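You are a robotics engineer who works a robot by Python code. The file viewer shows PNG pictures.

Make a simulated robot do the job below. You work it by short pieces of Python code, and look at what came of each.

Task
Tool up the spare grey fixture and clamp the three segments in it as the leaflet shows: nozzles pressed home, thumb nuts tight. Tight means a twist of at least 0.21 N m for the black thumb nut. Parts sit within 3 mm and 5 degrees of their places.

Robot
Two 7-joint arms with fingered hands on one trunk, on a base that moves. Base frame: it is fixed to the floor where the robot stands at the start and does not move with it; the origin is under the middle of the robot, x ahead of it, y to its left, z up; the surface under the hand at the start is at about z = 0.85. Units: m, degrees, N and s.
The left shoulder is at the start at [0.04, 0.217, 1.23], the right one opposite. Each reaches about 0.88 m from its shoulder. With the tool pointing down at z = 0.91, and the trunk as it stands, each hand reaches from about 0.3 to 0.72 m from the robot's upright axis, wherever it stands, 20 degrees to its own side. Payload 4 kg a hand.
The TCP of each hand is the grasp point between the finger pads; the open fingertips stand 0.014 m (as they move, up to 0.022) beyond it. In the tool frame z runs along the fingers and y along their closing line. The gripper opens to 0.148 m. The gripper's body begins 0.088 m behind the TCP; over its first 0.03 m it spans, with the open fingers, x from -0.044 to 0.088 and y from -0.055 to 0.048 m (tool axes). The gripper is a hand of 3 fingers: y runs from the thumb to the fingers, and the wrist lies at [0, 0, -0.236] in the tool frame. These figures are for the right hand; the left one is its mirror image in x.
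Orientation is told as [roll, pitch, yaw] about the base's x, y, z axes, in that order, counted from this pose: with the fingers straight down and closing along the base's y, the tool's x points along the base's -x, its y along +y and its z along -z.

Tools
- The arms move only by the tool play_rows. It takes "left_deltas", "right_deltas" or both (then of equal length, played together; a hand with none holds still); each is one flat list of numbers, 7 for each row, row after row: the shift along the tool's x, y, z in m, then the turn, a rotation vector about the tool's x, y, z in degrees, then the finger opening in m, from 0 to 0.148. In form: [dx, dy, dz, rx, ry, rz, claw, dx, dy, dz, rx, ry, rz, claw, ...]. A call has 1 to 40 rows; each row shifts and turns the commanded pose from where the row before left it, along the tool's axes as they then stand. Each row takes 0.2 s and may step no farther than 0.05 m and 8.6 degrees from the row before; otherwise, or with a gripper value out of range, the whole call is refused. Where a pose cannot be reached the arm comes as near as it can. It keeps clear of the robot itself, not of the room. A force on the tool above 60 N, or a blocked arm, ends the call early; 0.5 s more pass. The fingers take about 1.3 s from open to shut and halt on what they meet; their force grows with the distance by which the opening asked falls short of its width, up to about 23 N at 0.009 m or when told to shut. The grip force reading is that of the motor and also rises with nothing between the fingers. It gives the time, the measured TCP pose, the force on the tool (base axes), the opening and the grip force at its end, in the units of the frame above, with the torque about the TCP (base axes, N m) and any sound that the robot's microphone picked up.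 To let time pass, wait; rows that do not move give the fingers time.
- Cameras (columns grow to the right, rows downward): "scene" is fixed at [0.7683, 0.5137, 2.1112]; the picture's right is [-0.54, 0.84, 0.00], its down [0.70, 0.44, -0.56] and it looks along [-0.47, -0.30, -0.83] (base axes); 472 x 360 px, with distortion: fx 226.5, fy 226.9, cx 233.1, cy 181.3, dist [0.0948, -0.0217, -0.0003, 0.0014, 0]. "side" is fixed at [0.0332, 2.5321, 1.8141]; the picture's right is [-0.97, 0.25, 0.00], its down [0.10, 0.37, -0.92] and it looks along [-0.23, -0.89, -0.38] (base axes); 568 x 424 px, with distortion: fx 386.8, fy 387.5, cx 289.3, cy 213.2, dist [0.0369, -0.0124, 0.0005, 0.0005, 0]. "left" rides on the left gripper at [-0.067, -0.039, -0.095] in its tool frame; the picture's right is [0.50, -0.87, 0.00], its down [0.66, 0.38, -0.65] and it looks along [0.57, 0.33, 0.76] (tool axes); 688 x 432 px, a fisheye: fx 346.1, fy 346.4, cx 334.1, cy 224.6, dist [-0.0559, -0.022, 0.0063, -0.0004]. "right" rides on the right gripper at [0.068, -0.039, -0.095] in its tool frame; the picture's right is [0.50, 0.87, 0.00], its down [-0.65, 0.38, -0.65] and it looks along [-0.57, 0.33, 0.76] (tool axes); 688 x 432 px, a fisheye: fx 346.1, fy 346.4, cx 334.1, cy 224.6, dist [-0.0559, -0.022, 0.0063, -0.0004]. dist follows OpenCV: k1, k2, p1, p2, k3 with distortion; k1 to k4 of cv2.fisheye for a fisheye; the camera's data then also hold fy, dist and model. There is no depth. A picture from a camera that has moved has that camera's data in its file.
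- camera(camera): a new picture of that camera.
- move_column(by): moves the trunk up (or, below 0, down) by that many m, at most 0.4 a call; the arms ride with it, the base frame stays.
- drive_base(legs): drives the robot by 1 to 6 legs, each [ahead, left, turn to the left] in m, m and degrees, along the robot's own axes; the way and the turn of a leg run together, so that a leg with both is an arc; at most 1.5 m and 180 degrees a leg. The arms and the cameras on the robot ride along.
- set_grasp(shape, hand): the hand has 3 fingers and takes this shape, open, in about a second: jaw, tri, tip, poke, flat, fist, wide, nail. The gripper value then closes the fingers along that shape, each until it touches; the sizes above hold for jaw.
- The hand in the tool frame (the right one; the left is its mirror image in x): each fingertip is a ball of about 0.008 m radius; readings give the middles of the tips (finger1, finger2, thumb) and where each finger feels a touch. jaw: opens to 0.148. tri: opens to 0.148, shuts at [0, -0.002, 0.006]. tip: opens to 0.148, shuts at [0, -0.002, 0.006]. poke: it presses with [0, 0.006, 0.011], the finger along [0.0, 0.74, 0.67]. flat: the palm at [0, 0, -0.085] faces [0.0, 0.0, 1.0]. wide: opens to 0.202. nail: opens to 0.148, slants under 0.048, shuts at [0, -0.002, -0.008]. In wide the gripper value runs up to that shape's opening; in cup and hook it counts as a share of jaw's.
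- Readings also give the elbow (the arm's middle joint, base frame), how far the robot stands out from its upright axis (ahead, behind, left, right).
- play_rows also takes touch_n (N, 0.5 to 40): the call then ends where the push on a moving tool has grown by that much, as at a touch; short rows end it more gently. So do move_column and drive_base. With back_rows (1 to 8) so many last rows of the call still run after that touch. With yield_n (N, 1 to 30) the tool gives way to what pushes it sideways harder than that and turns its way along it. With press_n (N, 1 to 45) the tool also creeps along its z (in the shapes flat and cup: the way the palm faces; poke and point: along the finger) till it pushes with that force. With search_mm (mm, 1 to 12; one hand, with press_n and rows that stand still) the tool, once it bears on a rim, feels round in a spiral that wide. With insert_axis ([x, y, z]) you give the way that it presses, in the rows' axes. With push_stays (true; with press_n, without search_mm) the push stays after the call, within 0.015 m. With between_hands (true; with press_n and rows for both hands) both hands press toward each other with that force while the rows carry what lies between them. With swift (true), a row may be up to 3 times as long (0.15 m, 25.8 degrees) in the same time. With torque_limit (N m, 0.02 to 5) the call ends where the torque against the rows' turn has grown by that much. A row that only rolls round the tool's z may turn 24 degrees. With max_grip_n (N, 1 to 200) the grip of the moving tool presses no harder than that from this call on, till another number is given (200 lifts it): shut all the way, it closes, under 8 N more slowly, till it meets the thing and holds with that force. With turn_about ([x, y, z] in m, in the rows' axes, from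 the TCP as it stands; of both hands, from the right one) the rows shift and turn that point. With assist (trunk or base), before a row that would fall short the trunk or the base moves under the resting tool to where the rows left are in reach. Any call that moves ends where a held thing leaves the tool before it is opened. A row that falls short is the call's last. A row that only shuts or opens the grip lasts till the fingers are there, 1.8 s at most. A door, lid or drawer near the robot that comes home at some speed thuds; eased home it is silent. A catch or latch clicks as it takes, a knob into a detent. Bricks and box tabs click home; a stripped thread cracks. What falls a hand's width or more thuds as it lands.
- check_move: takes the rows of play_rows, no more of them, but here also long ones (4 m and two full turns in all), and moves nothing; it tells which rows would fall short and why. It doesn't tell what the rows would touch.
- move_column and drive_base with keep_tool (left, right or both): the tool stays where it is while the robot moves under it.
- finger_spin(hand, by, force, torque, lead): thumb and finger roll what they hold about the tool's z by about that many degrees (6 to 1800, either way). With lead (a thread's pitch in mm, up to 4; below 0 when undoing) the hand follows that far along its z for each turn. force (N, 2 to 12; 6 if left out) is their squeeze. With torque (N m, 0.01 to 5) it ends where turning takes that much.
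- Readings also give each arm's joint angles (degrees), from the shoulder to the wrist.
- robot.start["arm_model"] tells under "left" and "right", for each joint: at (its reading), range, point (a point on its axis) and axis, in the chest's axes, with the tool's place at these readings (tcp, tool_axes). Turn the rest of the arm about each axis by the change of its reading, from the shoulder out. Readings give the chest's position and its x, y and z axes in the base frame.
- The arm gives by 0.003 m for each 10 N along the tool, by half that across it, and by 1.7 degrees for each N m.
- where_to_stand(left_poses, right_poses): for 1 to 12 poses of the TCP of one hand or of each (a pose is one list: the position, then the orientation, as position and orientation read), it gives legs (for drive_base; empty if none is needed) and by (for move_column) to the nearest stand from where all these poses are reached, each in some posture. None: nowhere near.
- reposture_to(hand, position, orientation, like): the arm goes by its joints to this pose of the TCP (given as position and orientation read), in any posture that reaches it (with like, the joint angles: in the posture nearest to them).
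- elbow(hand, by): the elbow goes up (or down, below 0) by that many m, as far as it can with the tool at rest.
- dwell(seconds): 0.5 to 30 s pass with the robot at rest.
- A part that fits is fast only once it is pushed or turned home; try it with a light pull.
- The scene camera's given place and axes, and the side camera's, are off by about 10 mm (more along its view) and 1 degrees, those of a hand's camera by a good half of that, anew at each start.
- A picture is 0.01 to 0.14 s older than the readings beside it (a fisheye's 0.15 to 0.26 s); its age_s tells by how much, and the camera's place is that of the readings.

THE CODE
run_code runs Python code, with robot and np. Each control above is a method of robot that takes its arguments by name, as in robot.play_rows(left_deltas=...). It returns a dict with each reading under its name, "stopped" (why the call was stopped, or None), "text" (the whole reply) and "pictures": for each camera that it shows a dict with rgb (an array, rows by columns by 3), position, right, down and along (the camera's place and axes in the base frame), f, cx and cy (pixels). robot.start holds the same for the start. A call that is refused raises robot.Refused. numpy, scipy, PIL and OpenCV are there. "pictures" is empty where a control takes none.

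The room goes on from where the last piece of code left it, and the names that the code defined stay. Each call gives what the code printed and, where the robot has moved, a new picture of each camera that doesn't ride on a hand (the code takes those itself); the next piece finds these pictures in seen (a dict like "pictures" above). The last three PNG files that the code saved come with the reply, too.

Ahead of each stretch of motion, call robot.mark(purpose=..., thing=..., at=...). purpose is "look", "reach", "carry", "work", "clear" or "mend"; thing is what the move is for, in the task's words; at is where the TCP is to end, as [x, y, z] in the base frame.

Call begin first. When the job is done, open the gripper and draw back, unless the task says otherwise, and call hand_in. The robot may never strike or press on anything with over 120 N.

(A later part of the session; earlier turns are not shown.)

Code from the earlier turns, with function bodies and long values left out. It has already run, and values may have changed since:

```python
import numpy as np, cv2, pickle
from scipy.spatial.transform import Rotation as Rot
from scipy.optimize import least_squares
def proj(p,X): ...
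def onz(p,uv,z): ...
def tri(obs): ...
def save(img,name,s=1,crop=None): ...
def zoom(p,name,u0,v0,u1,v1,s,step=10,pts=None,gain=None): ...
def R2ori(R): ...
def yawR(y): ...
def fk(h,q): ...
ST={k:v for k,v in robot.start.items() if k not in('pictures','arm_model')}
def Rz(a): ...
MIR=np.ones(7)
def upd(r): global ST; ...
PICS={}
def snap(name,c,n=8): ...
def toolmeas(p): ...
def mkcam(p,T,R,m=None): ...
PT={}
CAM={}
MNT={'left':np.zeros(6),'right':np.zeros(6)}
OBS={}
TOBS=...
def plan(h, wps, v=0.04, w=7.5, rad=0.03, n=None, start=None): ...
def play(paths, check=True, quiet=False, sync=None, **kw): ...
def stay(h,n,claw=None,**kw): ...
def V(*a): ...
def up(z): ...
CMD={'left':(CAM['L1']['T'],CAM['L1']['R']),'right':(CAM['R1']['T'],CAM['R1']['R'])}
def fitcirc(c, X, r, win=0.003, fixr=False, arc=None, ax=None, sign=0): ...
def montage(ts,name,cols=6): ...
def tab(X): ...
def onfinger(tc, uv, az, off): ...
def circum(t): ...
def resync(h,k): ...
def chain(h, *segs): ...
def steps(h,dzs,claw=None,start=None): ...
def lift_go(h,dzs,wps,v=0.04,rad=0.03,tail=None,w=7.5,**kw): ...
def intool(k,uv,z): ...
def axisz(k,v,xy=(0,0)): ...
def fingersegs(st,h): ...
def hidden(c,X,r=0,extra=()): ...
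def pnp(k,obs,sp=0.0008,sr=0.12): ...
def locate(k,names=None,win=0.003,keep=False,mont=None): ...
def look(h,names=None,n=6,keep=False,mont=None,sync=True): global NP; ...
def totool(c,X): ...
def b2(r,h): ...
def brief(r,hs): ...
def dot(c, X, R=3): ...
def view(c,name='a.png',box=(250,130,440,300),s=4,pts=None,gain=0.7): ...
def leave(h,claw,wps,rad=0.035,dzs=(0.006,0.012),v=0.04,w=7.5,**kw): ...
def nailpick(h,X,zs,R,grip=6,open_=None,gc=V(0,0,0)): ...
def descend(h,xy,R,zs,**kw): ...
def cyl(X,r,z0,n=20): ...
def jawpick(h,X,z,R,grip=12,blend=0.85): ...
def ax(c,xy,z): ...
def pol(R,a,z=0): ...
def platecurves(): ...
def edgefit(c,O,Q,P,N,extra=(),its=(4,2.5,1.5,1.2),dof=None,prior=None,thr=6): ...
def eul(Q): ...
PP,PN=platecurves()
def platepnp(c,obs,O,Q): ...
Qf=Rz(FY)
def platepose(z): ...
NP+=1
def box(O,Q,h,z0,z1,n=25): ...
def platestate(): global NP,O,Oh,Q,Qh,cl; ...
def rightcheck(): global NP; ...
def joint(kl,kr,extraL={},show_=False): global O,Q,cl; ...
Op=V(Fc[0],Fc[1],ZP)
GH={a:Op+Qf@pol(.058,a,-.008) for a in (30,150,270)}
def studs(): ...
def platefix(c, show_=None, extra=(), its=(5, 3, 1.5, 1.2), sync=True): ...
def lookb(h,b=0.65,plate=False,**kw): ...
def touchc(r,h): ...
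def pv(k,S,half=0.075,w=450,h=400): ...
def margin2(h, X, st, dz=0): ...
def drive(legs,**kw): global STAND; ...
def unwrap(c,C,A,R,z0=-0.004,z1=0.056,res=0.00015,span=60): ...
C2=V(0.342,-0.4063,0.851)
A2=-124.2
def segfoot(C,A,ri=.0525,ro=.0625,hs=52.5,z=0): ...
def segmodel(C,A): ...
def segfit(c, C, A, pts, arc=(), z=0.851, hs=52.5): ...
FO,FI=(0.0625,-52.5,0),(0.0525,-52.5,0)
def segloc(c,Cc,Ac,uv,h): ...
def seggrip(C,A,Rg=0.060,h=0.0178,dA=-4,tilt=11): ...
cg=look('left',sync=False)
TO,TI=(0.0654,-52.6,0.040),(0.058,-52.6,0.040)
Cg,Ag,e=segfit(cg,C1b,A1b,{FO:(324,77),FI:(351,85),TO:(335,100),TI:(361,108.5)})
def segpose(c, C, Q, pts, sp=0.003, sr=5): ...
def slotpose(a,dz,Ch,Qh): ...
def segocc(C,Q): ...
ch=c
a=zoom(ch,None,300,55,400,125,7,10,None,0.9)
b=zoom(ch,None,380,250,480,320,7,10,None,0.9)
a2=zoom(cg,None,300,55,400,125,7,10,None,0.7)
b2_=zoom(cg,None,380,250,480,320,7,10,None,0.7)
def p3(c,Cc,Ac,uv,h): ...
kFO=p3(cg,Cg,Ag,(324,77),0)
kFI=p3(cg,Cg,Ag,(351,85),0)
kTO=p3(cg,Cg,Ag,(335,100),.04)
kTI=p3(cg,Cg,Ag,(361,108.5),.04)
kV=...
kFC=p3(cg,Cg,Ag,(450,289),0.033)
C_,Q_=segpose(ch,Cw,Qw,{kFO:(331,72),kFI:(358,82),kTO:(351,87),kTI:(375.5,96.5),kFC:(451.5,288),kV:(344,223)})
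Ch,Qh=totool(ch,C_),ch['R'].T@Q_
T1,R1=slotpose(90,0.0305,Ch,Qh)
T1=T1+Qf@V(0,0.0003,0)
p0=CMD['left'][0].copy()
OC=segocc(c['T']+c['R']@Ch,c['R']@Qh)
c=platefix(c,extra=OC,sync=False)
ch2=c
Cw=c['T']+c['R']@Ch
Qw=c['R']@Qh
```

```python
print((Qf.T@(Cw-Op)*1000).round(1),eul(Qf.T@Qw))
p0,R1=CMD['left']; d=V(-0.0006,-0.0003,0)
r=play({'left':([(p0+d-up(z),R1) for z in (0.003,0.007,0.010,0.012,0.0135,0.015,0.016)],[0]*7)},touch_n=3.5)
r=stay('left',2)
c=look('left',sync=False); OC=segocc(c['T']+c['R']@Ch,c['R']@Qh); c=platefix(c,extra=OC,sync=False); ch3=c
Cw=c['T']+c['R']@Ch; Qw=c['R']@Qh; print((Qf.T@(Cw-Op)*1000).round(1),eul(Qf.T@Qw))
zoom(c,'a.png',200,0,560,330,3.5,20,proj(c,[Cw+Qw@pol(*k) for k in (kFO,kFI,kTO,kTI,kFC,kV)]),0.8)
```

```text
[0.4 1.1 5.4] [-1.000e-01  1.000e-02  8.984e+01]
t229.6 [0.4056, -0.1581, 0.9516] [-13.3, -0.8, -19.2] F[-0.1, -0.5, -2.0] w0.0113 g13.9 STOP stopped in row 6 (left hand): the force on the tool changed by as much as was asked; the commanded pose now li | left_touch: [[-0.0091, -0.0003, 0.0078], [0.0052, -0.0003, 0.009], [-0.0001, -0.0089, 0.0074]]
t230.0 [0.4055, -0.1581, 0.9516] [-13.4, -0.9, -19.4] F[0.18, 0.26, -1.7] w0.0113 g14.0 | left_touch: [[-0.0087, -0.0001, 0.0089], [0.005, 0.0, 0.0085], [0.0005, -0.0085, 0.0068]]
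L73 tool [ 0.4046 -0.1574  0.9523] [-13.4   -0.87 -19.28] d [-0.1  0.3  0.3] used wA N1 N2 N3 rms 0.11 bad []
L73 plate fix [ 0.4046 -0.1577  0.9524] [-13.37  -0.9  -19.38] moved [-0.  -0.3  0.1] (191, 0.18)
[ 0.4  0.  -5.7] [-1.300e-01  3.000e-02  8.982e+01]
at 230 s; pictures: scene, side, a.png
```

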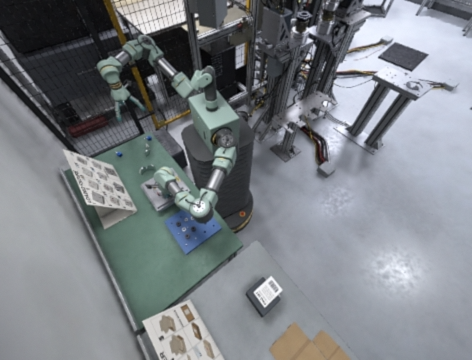

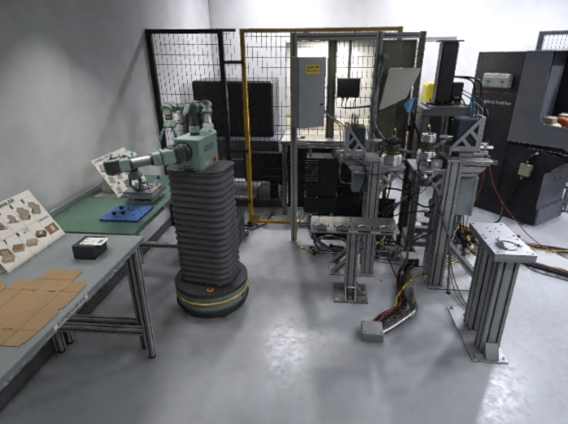

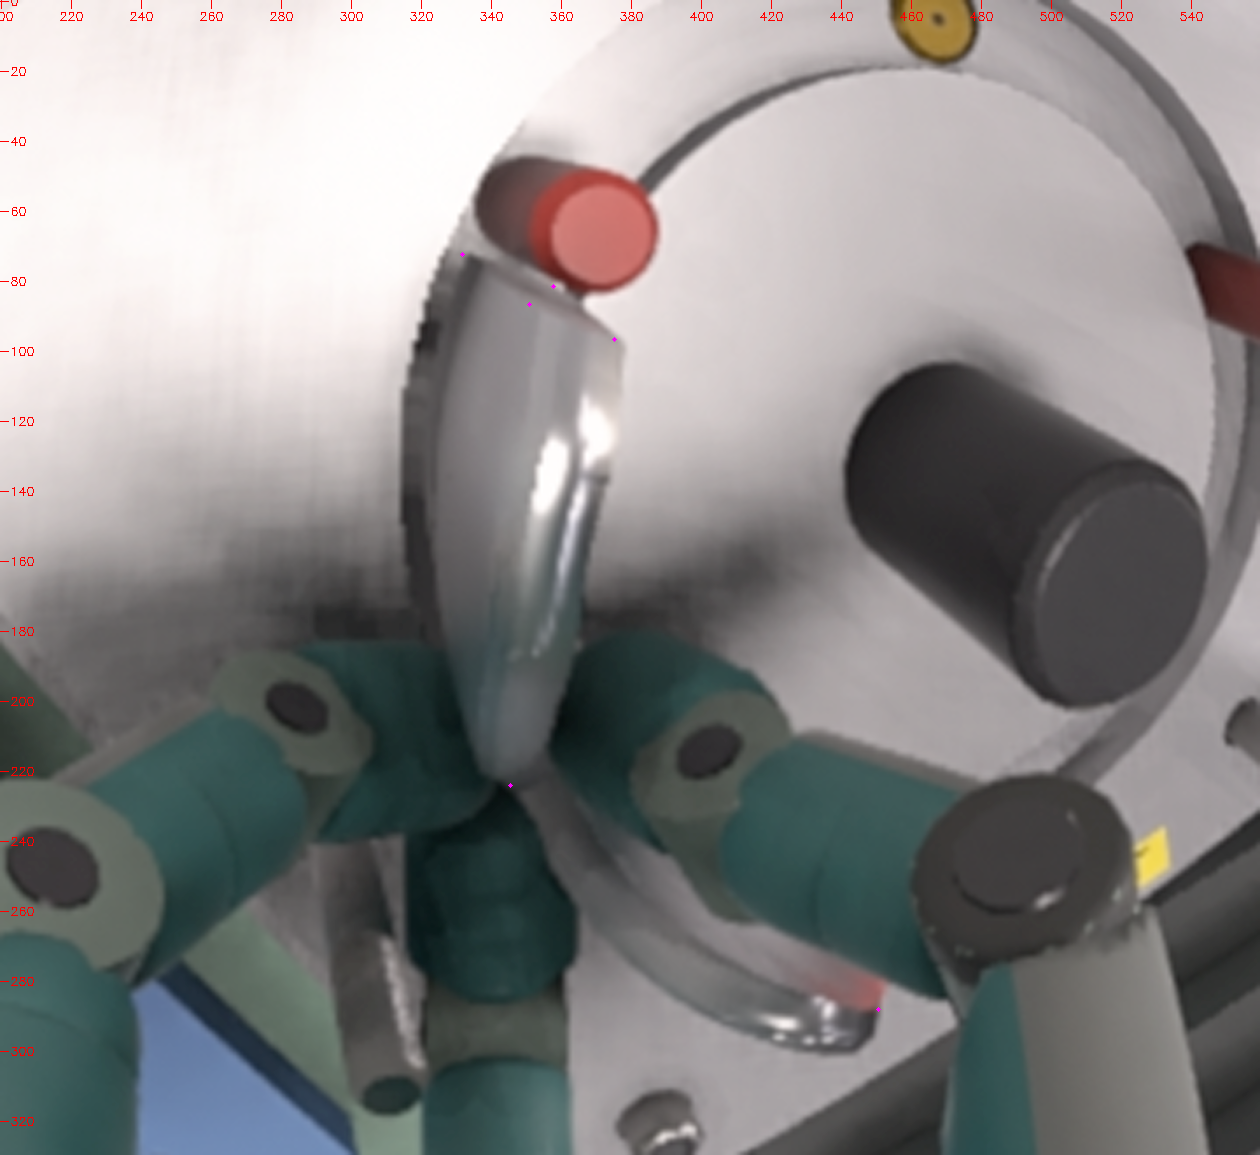

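```python
a=zoom(ch3,None,300,55,400,125,7,10,None,0.9); b=zoom(ch3,None,380,250,480,320,7,10,None,0.9)
a2=zoom(ch2,None,300,55,400,125,7,10,None,0.9); b2_=zoom(ch2,None,380,250,480,320,7,10,None,0.9)
save(np.vstack([np.hstack([a,b]),np.hstack([a2,b2_])]),'a.png')
C_,Q_=segpose(ch3,Cw,Qw,{kFO:(334.5,73),kFI:(360.5,83),kTO:(353.5,88),kTI:(378.5,98),kFC:(452,288),kV:(344.5,223)})
print((Qf.T@(C_-Op)*1000).round(1),eul(Qf.T@Q_),[((Qf.T@(C_+Q_@pol(.0575,a)-Op))*1000).round(1) for a in(-52.5,0,52.5)])
```

```text
res [ 0.2 -0.1 -0.4 -1.   0.1 -0.2 -1.2 -0.2 -2.2  0.5  3.4  1. ] shift [-0.9 -0.1 -0.7] rot [ 0.1  0.4 -0.4] sd [0.2 0.1 0.4] [0.3 0.3 0.2]
[-0.8 -0.5 -5.9] [-1.000e-02  4.700e-01  8.945e+01] [array([45.1, 34.1, -6.2]), array([-0.3, 57. , -6.4]), array([-46.1,  34.9,  -6.2])]
at 230 s; pictures: a.png
```

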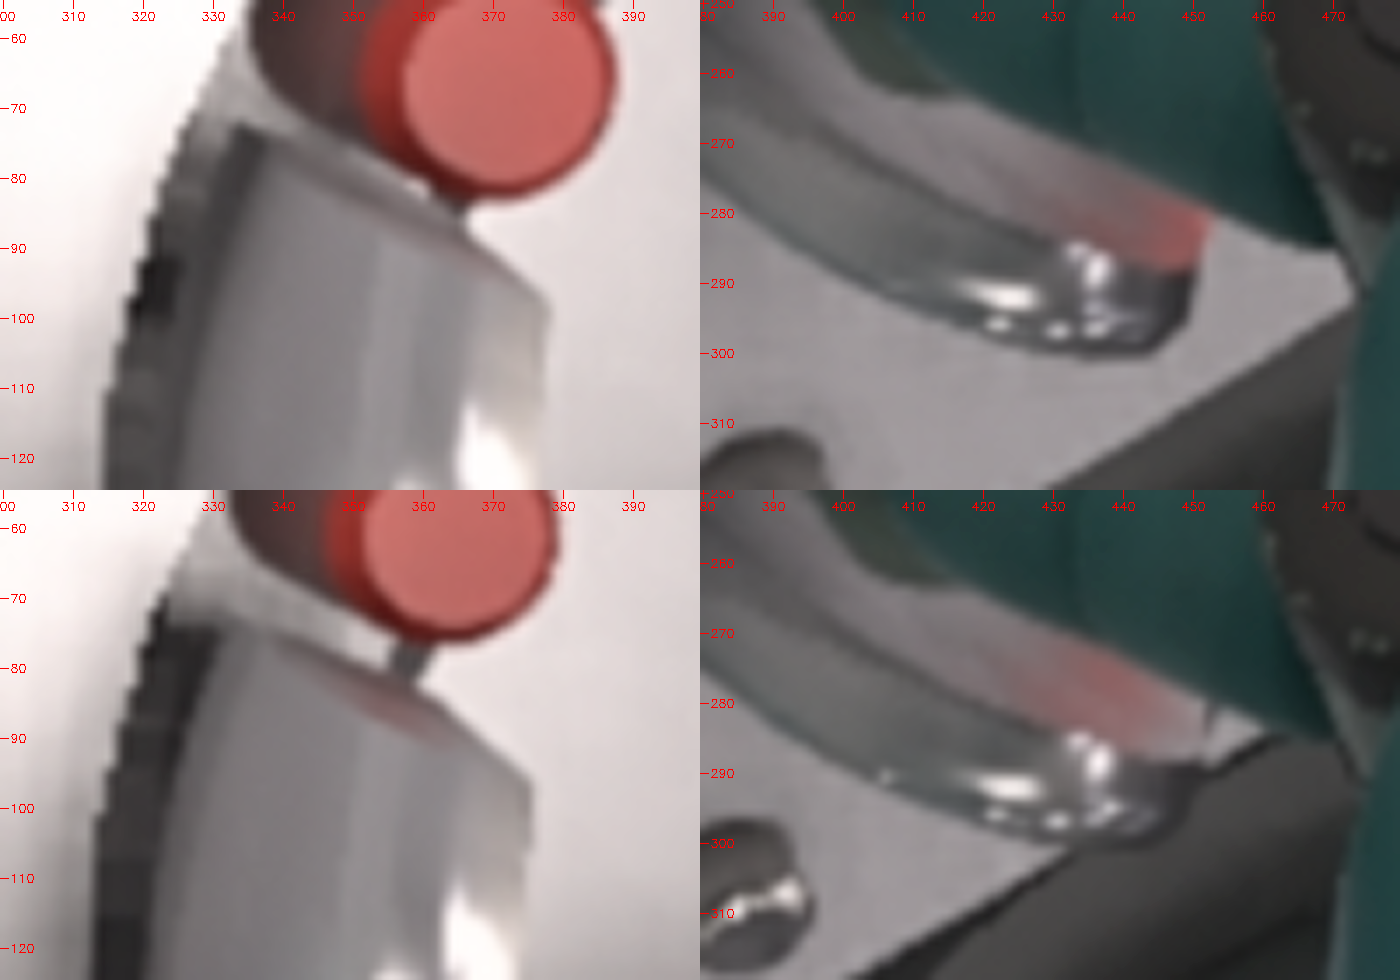

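```python
p0,R1=CMD['left']; out=Qf@V(0,1,0)
robot.mark(purpose='clear',thing='segment 1',at=[float(x) for x in p0+out*0.016+up(0.07)])
rows=[(p0,R1),(p0+out*0.0005+up(0.0005),R1),(p0+out*0.0015+up(0.0015),R1),(p0+out*0.002+up(0.004),R1)]
cl_=[0.018,0.022,0.026,0.026]
for z in (0.010,0.020,0.034): rows.append((p0+out*(0.0015+z*0.17)+up(z),R1)); cl_.append(0.027)
a,b=plan('left',[(p0+out*0.016+up(0.07),yawR(-19.5),0.06)],start=rows[-1],v=0.02)
r=play({'left':(rows+a,cl_+[max(0.027,x) for x in b])},max_grip_n=200)
c=look('left',sync=False); C1=Op+up(-0.008); Q1=Qf@Rz(90); OC=segocc(C1,Q1); c=platefix(c,extra=OC); cs1=c
zoom(c,'a.png',150,0,560,330,3,20,proj(c,np.vstack([[C1+Q1@pol(*k) for k in (kFO,kFI,kTO,kTI,kFC,kV)],segfoot(C1,70.2)])),0.8)
```

```text
t233.3 [0.4085, -0.1429, 1.0204] [0.0, 0.1, -19.3] F[-0.5, -0.7, 0.1] w0.0587 g0.0
L74 tool [ 0.4088 -0.143   1.0202] [ -0.17   0.09 -19.27] d [-0.5 -0.5 -1.7] used wA N1 N3 rms 0.19 bad []
L74 plate fix [ 0.4084 -0.1426  1.0208] [ -0.36   0.02 -19.37] moved [-0.5  0.4  0.6] (210, 0.18)
at 233 s; pictures: scene, side, a.png
```

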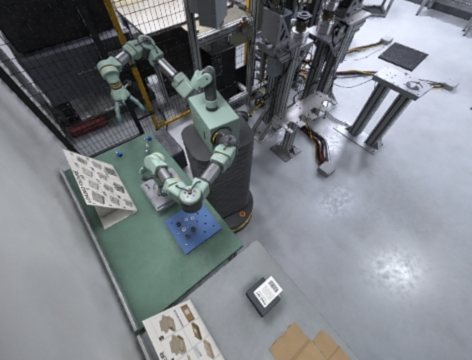

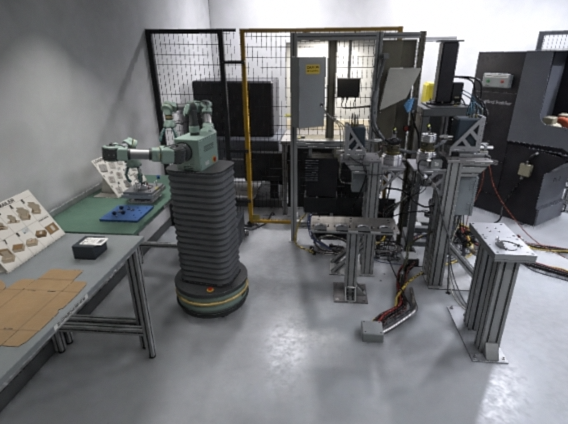

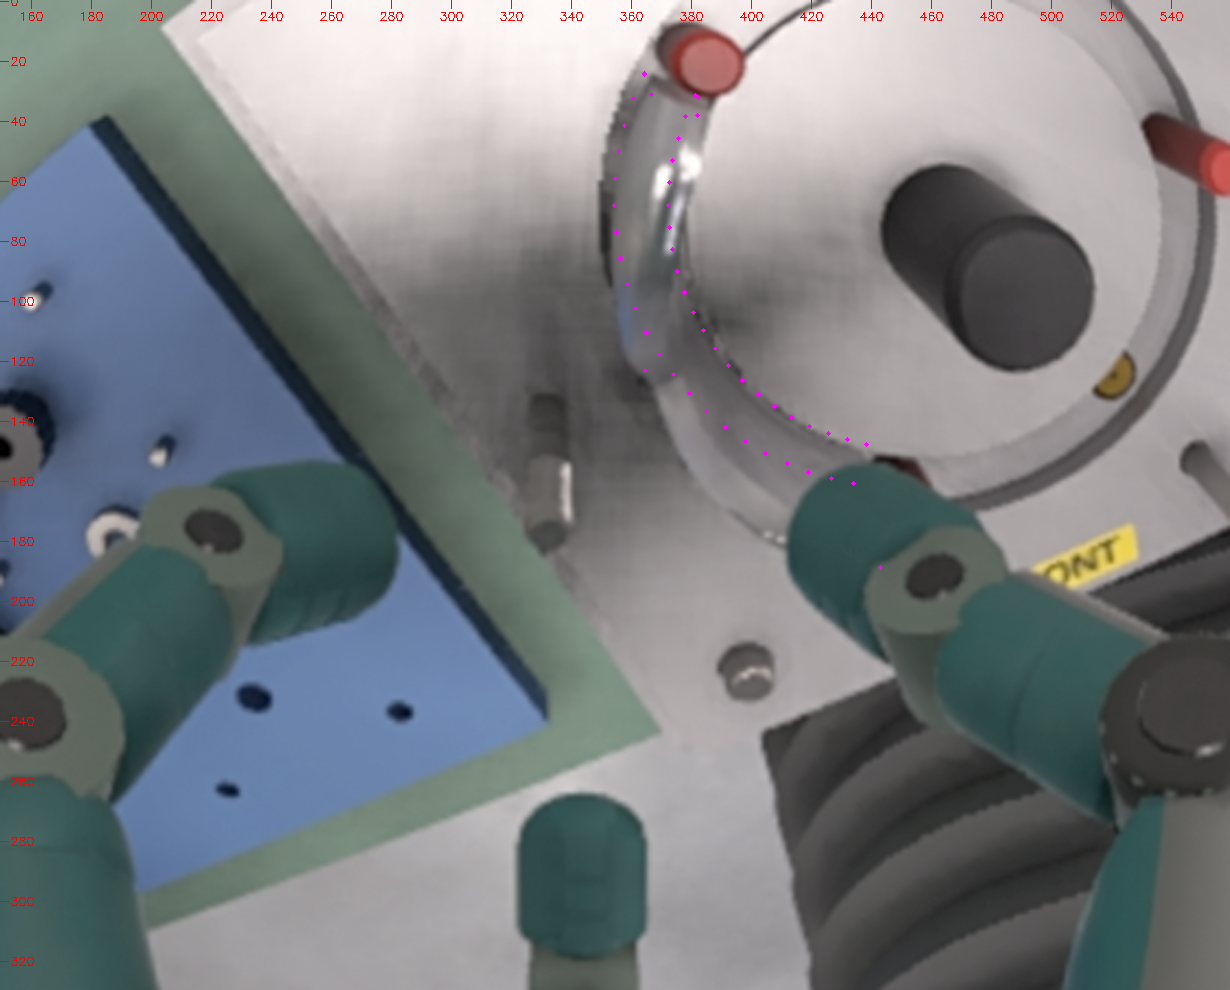

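```python
print(robot.start['arm_model']['right']['range'],robot.start['arm_model']['left']['range'],MIR)
print(ST['right_joint angles'],ST['left_joint angles'],ST['right_position'],ST['right_orientation'],ST['chest position'],ST['right_elbow'],ST['left_elbow'],ST['robot x, y, heading'],ST['trunk travel'] if 'trunk travel' in ST else '')
rg=np.array(robot.start['arm_model']['right']['range'])
def ikbest(h,p,R,seeds=None):
    rg=np.array(robot.start['arm_model'][h]['range']); out=[]
    for q7 in (-120,0,120):
      for q0 in (seeds or ([100,15,-82,92,-118,124],[70,40,-50,92,-100,124])):
        q0=np.array(list(q0)+[q7],float)
        def f(q):
            a,A,_=fk(h,q); m=np.minimum(q-rg[:,0],rg[:,1]-q)
            return np.r_[(a-p)*100,Rot.from_matrix(A@R.T).as_rotvec()*20,0.3*np.exp(-np.clip(m,-30,200)/10)]
        r=least_squares(f,q0,max_nfev=50); a,A,pts=fk(h,r.x); m=np.minimum(r.x-rg[:,0],rg[:,1]-r.x).min()
        if np.linalg.norm(a-p)<0.002: out.append((round(m),r.x.round(0),pts[3].round(2)))
    out.sort(key=lambda t:-t[0]); return out[:1]
C3=V(0.22,-0.60,0.851); A3=128
for n,(T,R) in dict(seg2=seggrip(C2,A2),slot2=seggrip(Op-up(.008),-49.8),seg3=seggrip(C3,A3),slot3=seggrip(Op-up(.008),190.2)).items():
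    print(n,T.round(3),R2ori(R).round(0),ikbest('right',T,R))
```

```text
[[-66.0, 170.0], [-23.0, 147.0], [-147.0, 147.0], [2.0, 144.0], [-164.0, 164.0], [-164.0, 164.0], [-172.0, 172.0]] [[-66.0, 170.0], [-23.0, 147.0], [-147.0, 147.0], [2.0, 144.0], [-164.0, 164.0], [-164.0, 164.0], [-172.0, 172.0]] [1. 1. 1. 1. 1. 1. 1.]
[-30.8, 125.3, 45.9, 106.4, -93.9, 109.2, 84.3] [98.8, 40.6, -94.8, 123.6, -117.4, 105.4, -31.0] [0.1722, -0.5902, 1.1909] [0.2, 0.0, -19.4] [-0.0174, -0.0887, 1.2267] [-0.1125, -0.6104, 1.4117] [0.4805, 0.1313, 1.2713] [-0.0201, -0.0909, -28.9] 
seg2 [ 0.304 -0.454  0.874] [-11.   0. 142.] [(36, array([  81.,   43., -101.,  108., -120.,   77.,  -37.]), array([ 0.05, -0.63,  1.18]))]
slot2 [ 0.417 -0.268  0.952] [ -11.    0. -144.] [(29, array([  86.,    6.,  -92.,   79., -115.,  103., -114.]), array([ 0.23, -0.48,  1.2 ]))]
seg3 [ 0.186 -0.549  0.874] [-11.   0.  34.] [(18, array([  91.,   59., -118.,  126., -142.,   83.,   78.]), array([-0.05, -0.66,  1.22]))]
slot3 [ 0.32  -0.225  0.952] [-11.   0.  96.] [(22, array([  96.,    8., -106.,  122., -129.,   86.,   56.]), array([ 0.22, -0.49,  1.26]))]
at 233 s; pictures: none, as the robot has not moved
```

```python
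q0=np.array(ST['right_joint angles'])
T,R=seggrip(C2,A2)
for Tt,Rt in ((T+up(0.2),yawR(142)),(V(0.26,-0.48,1.12),yawR(142)),(V(0.24,-0.52,1.15),yawR(120))):
    b=ikbest('right',Tt,Rt)[0]; print(Tt.round(3),b)
    for t in np.linspace(0,1,9):
        p,Rm,pts=fk('right',q0+t*(b[1]-q0)); print('   ',p.round(3),'z',Rm[:,2].round(2),'wrist',pts[5].round(2),'elbow',pts[3].round(2))
```

```text
[ 0.304 -0.454  1.074] (36, array([ 105.,   38.,  -96.,  108., -112.,  109.,  -47.]), array([ 0.07, -0.61,  1.31]))
    [ 0.168 -0.585  1.194] z [ 0.  0. -1.] wrist [ 0.17 -0.59  1.43] elbow [-0.11 -0.61  1.41]
    [ 0.103 -0.639  1.182] z [ 0.09  0.04 -1.  ] wrist [ 0.08 -0.65  1.42] elbow [-0.19 -0.61  1.38]
    [ 0.066 -0.658  1.141] z [ 0.18  0.14 -0.97] wrist [ 0.02 -0.69  1.37] elbow [-0.24 -0.62  1.32]
    [ 0.073 -0.647  1.089] z [ 0.25  0.27 -0.93] wrist [ 0.01 -0.71  1.31] elbow [-0.25 -0.62  1.25]
    [ 0.117 -0.612  1.049] z [ 0.27  0.39 -0.88] wrist [ 0.05 -0.7   1.26] elbow [-0.21 -0.64  1.19]
    [ 0.179 -0.562  1.032] z [ 0.23  0.46 -0.86] wrist [ 0.13 -0.67  1.23] elbow [-0.14 -0.65  1.16]
    [ 0.236 -0.507  1.035] z [ 0.13  0.44 -0.89] wrist [ 0.2  -0.61  1.24] elbow [-0.06 -0.66  1.17]
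    [ 0.276 -0.466  1.049] z [ 0.04  0.29 -0.96] wrist [ 0.27 -0.53  1.27] elbow [ 0.02 -0.64  1.22]
    [ 0.3   -0.454  1.072] z [-0.01  0.01 -1.  ] wrist [ 0.3  -0.46  1.31] elbow [ 0.07 -0.61  1.3 ]
[ 0.26 -0.48  1.12] (32, array([ 113.,   45.,  -97.,  112., -109.,  114.,  -52.]), array([ 0.02, -0.63,  1.33]))
    [ 0.168 -0.585  1.194] z [ 0.  0. -1.] wrist [ 0.17 -0.59  1.43] elbow [-0.11 -0.61  1.41]
    [ 0.102 -0.634  1.19 ] z [ 0.08  0.03 -1.  ] wrist [ 0.08 -0.64  1.42] elbow [-0.19 -0.61  1.39]
    [ 0.063 -0.651  1.157] z [ 0.17  0.12 -0.98] wrist [ 0.02 -0.68  1.39] elbow [-0.24 -0.61  1.33]
    [ 0.065 -0.641  1.113] z [ 0.25  0.25 -0.94] wrist [ 0.01 -0.7   1.33] elbow [-0.25 -0.62  1.27]
    [ 0.103 -0.61   1.08 ] z [ 0.27  0.36 -0.89] wrist [ 0.04 -0.7   1.29] elbow [-0.22 -0.63  1.21]
    [ 0.156 -0.567  1.068] z [ 0.23  0.43 -0.87] wrist [ 0.1  -0.67  1.27] elbow [-0.16 -0.65  1.19]
    [ 0.206 -0.522  1.075] z [ 0.14  0.41 -0.9 ] wrist [ 0.17 -0.62  1.29] elbow [-0.09 -0.66  1.2 ]
    [ 0.239 -0.488  1.093] z [ 0.05  0.26 -0.96] wrist [ 0.23 -0.55  1.32] elbow [-0.02 -0.65  1.25]
    [ 0.256 -0.481  1.12 ] z [-0.01 -0.   -1.  ] wrist [ 0.26 -0.48  1.36] elbow [ 0.02 -0.63  1.33]
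[ 0.24 -0.52  1.15] (36, array([ 118.,   49.,  -99.,  108., -109.,  118.,  -40.]), array([-0.01, -0.63,  1.35]))
    [ 0.168 -0.585  1.194] z [ 0.  0. -1.] wrist [ 0.17 -0.59  1.43] elbow [-0.11 -0.61  1.41]
    [ 0.102 -0.636  1.195] z [ 0.08  0.03 -1.  ] wrist [ 0.08 -0.64  1.43] elbow [-0.19 -0.61  1.39]
    [ 0.06  -0.655  1.167] z [ 0.18  0.11 -0.98] wrist [ 0.02 -0.68  1.4 ] elbow [-0.24 -0.61  1.34]
    [ 0.058 -0.649  1.127] z [ 0.25  0.23 -0.94] wrist [-0.   -0.7   1.35] elbow [-0.26 -0.62  1.28]
    [ 0.092 -0.625  1.095] z [ 0.28  0.34 -0.9 ] wrist [ 0.03 -0.71  1.31] elbow [-0.23 -0.63  1.22]
    [ 0.144 -0.589  1.084] z [ 0.25  0.41 -0.88] wrist [ 0.09 -0.69  1.29] elbow [-0.18 -0.65  1.2 ]
    [ 0.193 -0.55   1.093] z [ 0.16  0.39 -0.91] wrist [ 0.16 -0.64  1.31] elbow [-0.11 -0.66  1.22]
    [ 0.228 -0.523  1.116] z [ 0.07  0.25 -0.97] wrist [ 0.21 -0.58  1.34] elbow [-0.05 -0.66  1.27]
    [ 0.244 -0.519  1.151] z [ 0.01 -0.   -1.  ] wrist [ 0.24 -0.52  1.39] elbow [-0.01 -0.63  1.35]
at 233 s; pictures: none, as the robot has not moved
```

```python
NP+=1; kR0='R%d'%NP; snap(kR0,'right',10); cR0=mkcam(PICS[kR0],*toolmeas(PICS[kR0])); CAM[kR0]=cR0; print(kR0,cR0['T'])
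zoom(cR0,'a.png',0,0,688,432,2,50,proj(cR0,np.vstack([segfoot(C2,A2),segfoot(C3,A3)])),0.8)
T,R=seggrip(C2,A2); Th=T+up(0.17)+pol(0.012,A2)
b=ikbest('right',Th,R)[0]; print(b)
robot.mark(purpose='reach',thing='segment 2',at=[float(x) for x in T])
r=upd(robot.reposture_to(hand='right',position=[float(x) for x in Th],orientation=[float(x) for x in R2ori(R)],like=[float(x) for x in b[1]]))
CMD['right']=(Th,R); b2(r,'right'); print(r['right_joint angles'],Th,r['chest position'],r['left_position'])
NP+=1; k='R%d'%NP; snap(k,'right',10); c=mkcam(PICS[k],*toolmeas(PICS[k])); CAM[k]=c; c['key']=k; cR1=c
zoom(c,'b.png',0,0,688,432,2,50,proj(c,np.vstack([segfoot(C2,A2),segfoot(C3,A3),Op+PP@Qf.T])),0.8)
```

```text
R75 [ 0.17246169 -0.59001395  1.18964915]
(32, array([  98.,   47.,  -91.,  112., -110.,   98.,  -46.]), array([ 0.03, -0.64,  1.26]))
t238.4 [0.2964, -0.4639, 1.0436] [-10.8, -0.1, 142.1] F[-0.6, 0.7, -0.3] w0.148 g0.0
[98.1, 46.7, -91.0, 112.6, -110.4, 98.4, -45.1] [ 0.29750151 -0.4642011   1.04419895] [-0.0164, -0.0901, 1.2248] [0.4089, -0.1425, 1.0225]
at 238 s; pictures: scene, side, a.png, b.png
```

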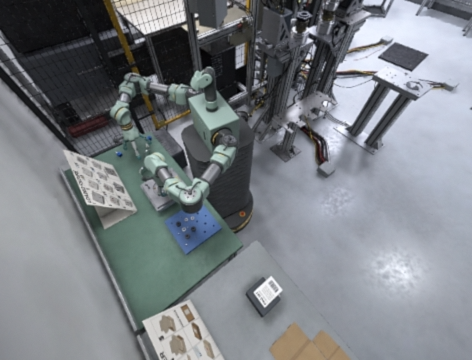

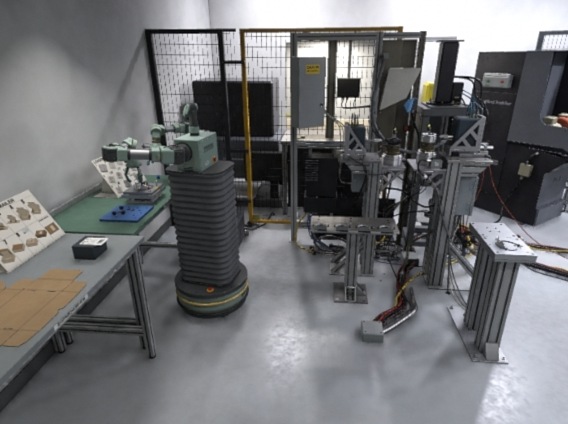

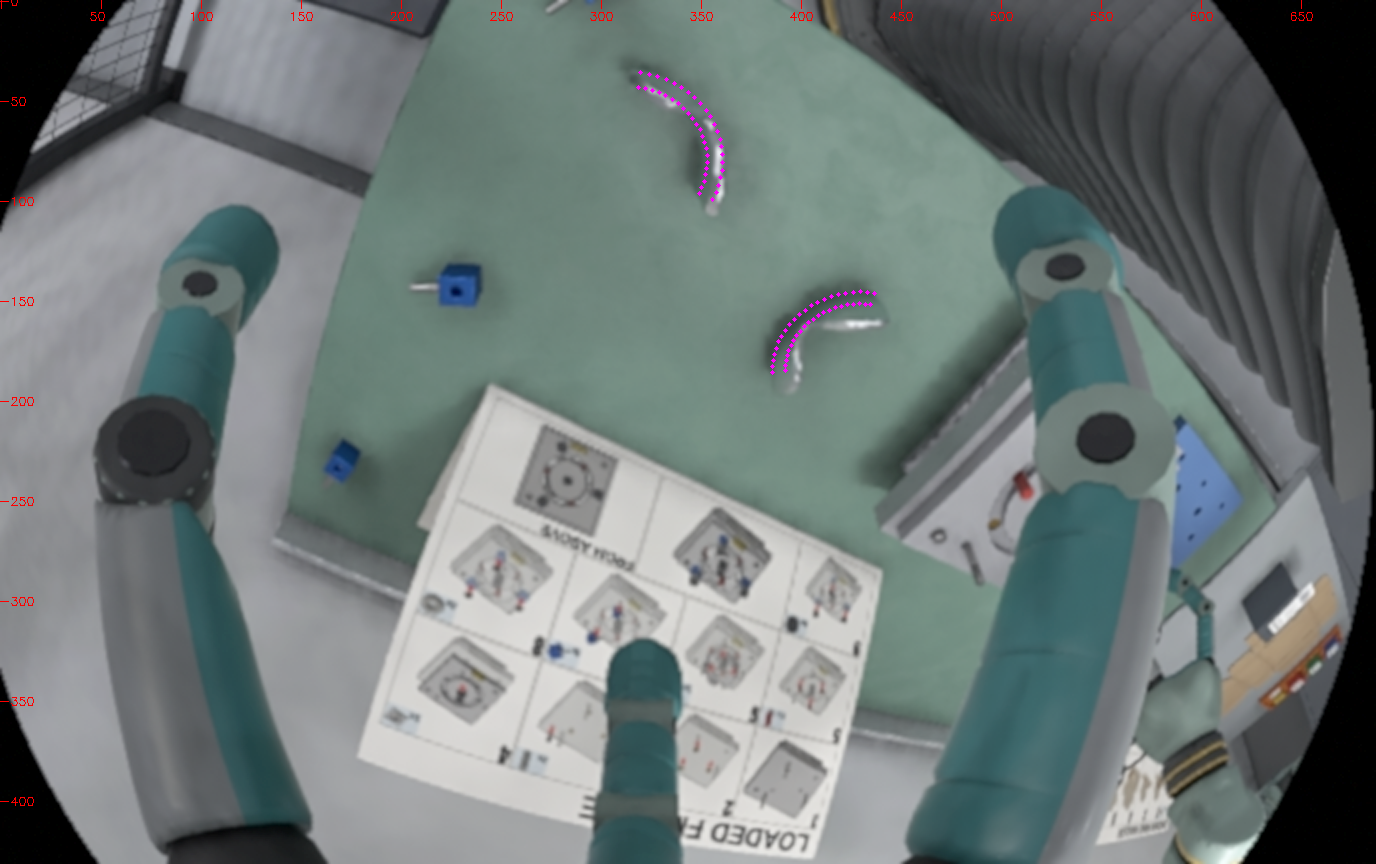

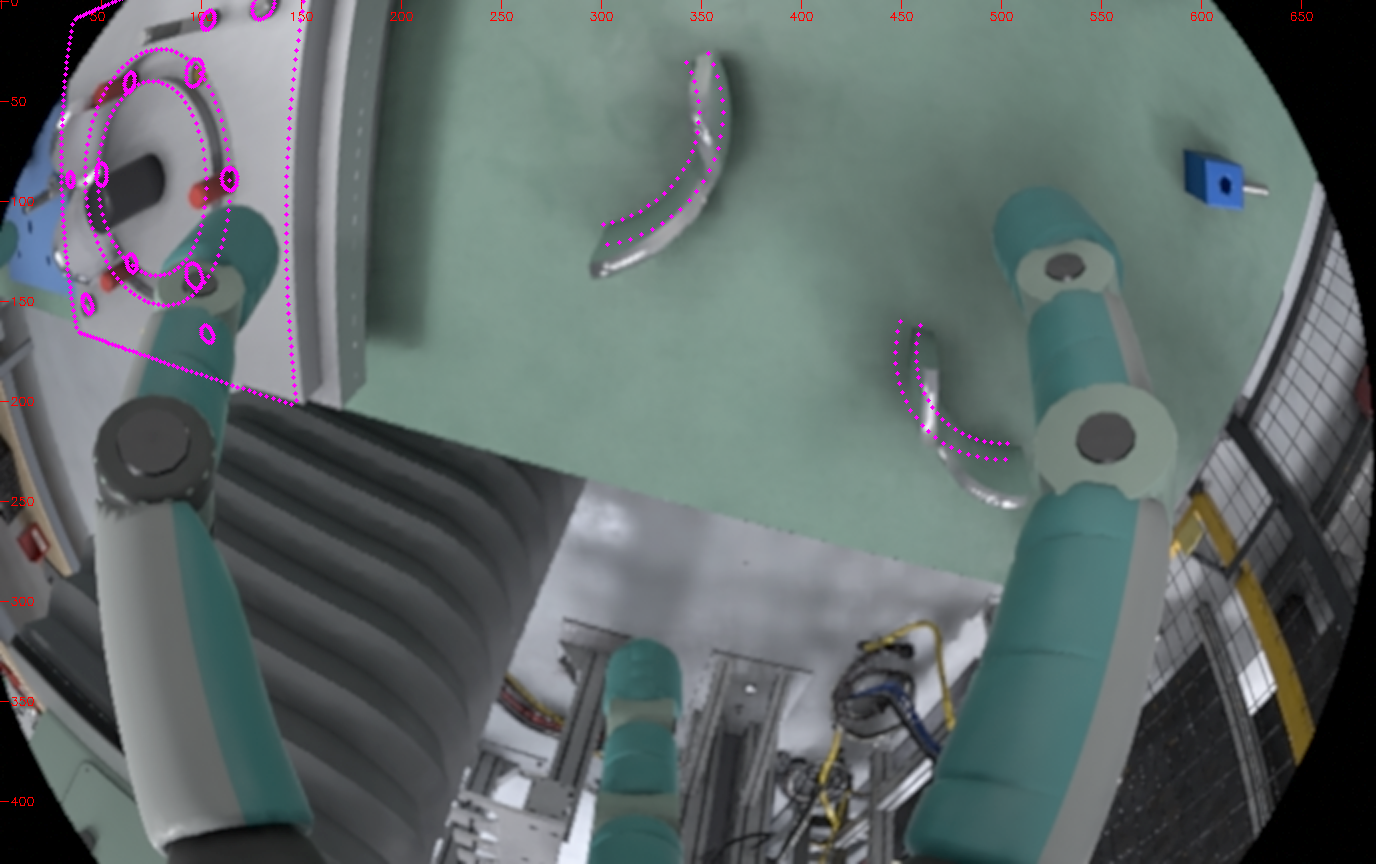

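```python
print(MNT['right']*1000,len(TOBS['right']),len(TOBS['left']),[k for k in OBS if k[0]=='R'], TOBS['right'])
c=cR1
zoom(c,'a.png',270,10,390,150,8,10,None,0.8)
O_,Q_,W,q=edgefit(c,Op,Qf,PP,PN,extra=studs()+segocc(C1,Q1),its=(4,2.5,1.5),thr=4); print((O_-Op)*1000,eul(Q_),q)
zoom(c,'b.png',0,0,200,220,5,20,proj(c,W),0.8)
```

```text
[ 3.79066145  7.28766055 -0.29974953  6.78107563 17.20582708  3.60861255] 3 9 ['R0', 'R1', 'R2', 'R3'] [[np.float64(0.0715), np.float64(0.0411), np.float64(0.0037), 520, 116, 3], [np.float64(-0.0713), np.float64(0.0417), np.float64(0.0034000000000000002), 322, 336, 3], [np.float64(0.0003), np.float64(-0.0821), np.float64(0.0045), 117, 125, 3]]
[-1.02302593 -1.81446938 -2.50355141] [ -0.32  -0.13 -19.48] (192, 0.15)
at 238 s; pictures: a.png, b.png
```

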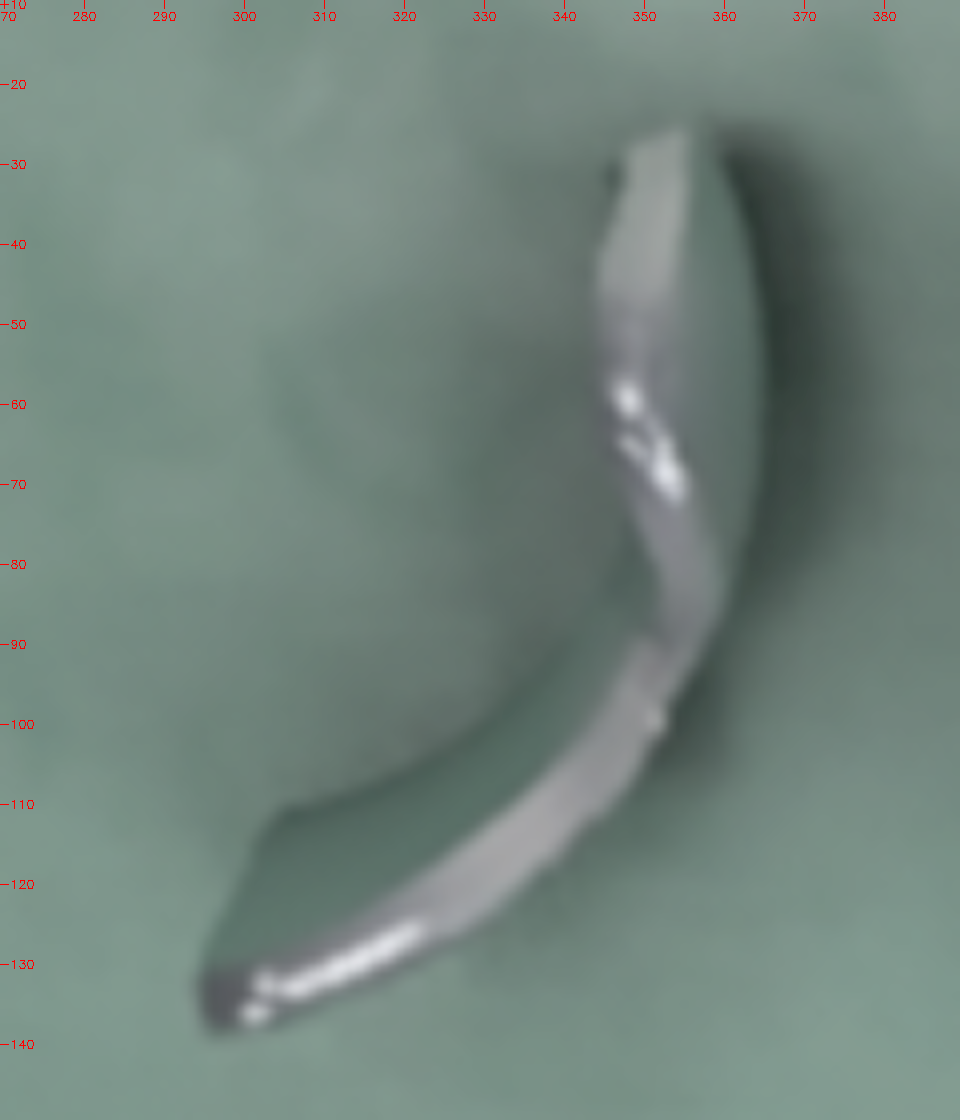

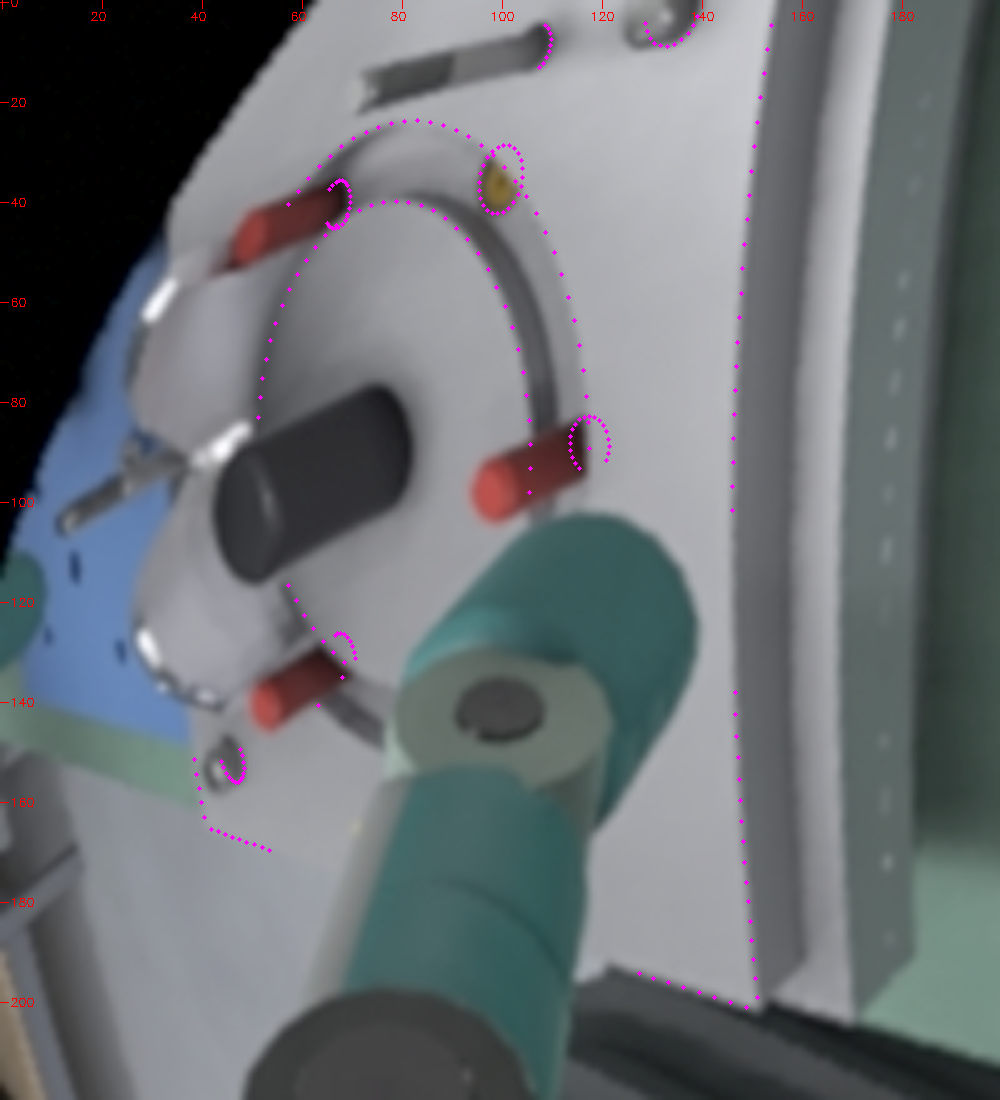

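```python
pts2={FI:(305.5,110.5),TI:(294,131),TO:(296,139),(0.0625,52.5,0):(358,25)}
arc2=[(0.0625,(365.3,55)),(0.0625,(364,72)),(0.0625,(362,36)),(0.0525,(320,107)),(0.0525,(330,100.5))]
Ca,Aa,e=segfit(cR1,C2,A2,pts2,arc2); print(Ca,Aa,e,C2,A2)
# the same with the camera fixed to the plate
dR=Qf@Q_.T; cfx=mkcam(PICS[cR1['key']],Op+dR@(cR1['T']-O_),dR@cR1['R']); print(cfx['T'],R2ori(cfx['R']),cR1['T'],R2ori(cR1['R']))
print(segfit(cfx,C2,A2,pts2,arc2))
for cc in (cR0,cR1,cfx):
    X,r_,s=fitcirc(cc,V(0.3205,-0.6997,0.876),0.004,0.008,sign=1); print(X.round(4),r_,s,proj(cc,X))
print(tri([(cR0,(228,145.5)),(cR1,(612.5,92.5))]))
print([n for n in PT])
```

```text
[ 0.34191324 -0.40993465  0.851     ] -124.05764244706228 [-0.4  0.7  0.5  0.1  0.7  0.6  0.1  0.8 -0.3  1.4 -0.8  0.9 -0.5] [ 0.342  -0.4063  0.851 ] -124.2
[ 0.29719833 -0.46196962  1.04351407] [-11.04692339  -0.31247806 141.7130951 ] [ 0.29748516 -0.46359954  1.04243761] [-1.07884590e+01 -8.90633783e-02  1.42027501e+02]
(array([ 0.34162698, -0.40727845,  0.851     ]), np.float64(-124.42170757391787), array([-0.2,  0.6,  0.6, -0.1,  0.7,  0.3,  0.1,  1.1, -0.2,  1.4, -0.6,
        0.9, -0.6]))
[ 0.3159 -0.6912  0.876 ] 0.004697384328294681 2.811899185180664 [234.13300537 144.63302289]
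[ 0.3273 -0.7031  0.876 ] 0.003691425628759723 3.332232713699341 [613.20801331  85.15996533]
[ 0.3257 -0.7003  0.876 ] 0.003684898380536983 3.335195779800415 [613.20463715  85.158704  ]
(array([ 0.31933763, -0.70096797,  0.87596373]), [array([-0.8,  0.6]), array([-1. ,  0.4])])
['DA', 'DB', 'N1', 'N2', 'N3', 'cBL', 'cBR', 'cFL', 'cFR', 'd1', 'd2', 'h1', 'h2', 'h3', 'lBL', 'lBR', 'lTL', 'nzA', 'nzB', 'nzC', 'pBL', 'pBR', 'pFL', 'pFR', 'pd1', 'pd2', 'pg1', 'pg2', 'pg3', 'pg4', 'pg5', 'ps1', 'ps2', 'ps3', 'rA', 'rB', 'rC', 's1', 's2', 's3', 'tBL', 'tFL', 'tFR', 'wA', 'wB', 'wC', 'k1', 'k2', 'n1', 'n2', 'n3', 'hd', 'sf']
at 238 s; pictures: none, as the robot has not moved
```

```python
print([(k,p['st'][p['cam']+'_shape'] if p['cam']+'_shape' in p['st'] else '',p['st'][p['cam']+'_gripper_width']) for k,p in PICS.items() if p['cam'] in('left','right') and (p['st'][p['cam']+'_gripper_width']>0.035)])
print(TOBS['left'])
a=zoom(PICS['L0'],None,0,60,688,432,1.5,50,None,0.8); b=zoom(PICS['R76'],None,0,60,688,432,1.5,50,None,0.8)
save(np.vstack([a,b]),'a.png')
```

```text
[('L0', 'jaw', 0.1479), ('R0', 'jaw', 0.148), ('L1', 'jaw', 0.1479), ('R1', 'jaw', 0.148), ('L2', 'nail', 0.0795), ('R2', 'jaw', 0.148), ('R3', 'jaw', 0.148), ('L25', 'jaw', 0.1408), ('L26', 'jaw', 0.0399), ('R33', 'jaw', 0.148), ('L40', 'jaw', 0.0597), ('R44', 'jaw', 0.148), ('R45', 'jaw', 0.148), ('R47', 'jaw', 0.148), ('L63', 'jaw', 0.0492), ('L64', 'jaw', 0.0367), ('Rtmp', 'jaw', 0.148), ('L68', 'jaw', 0.0411), ('L74', 'jaw', 0.0587), ('R75', 'jaw', 0.148), ('R76', 'jaw', 0.148)]
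[[np.float64(-0.0701), np.float64(0.0409), np.float64(0.0034000000000000002), 146, 134, 3], [np.float64(0.0713), np.float64(0.0415), np.float64(0.0037999999999999996), 342, 337, 3], [np.float64(-0.0003), np.float64(-0.082), np.float64(0.0041), 539, 135, 3], [np.float64(-0.0161), np.float64(0.0083), np.float64(-0.0093), 300, 228, 2], [np.float64(0.0163), np.float64(0.0101), np.float64(-0.0087), 344.8, 281, 2], [np.float64(0.0005), np.float64(-0.0198), np.float64(-0.0089), 397, 224, 2], [np.float64(-0.0168), np.float64(0.01), np.float64(-0.0076), 296, 223, 2], [np.float64(0.0165), np.float64(0.0097), np.float64(-0.0076), 344.8, 281, 2], [np.float64(-0.0001), np.float64(-0.0198), np.float64(-0.0077), 399, 221, 2]]
at 238 s; pictures: a.png
```

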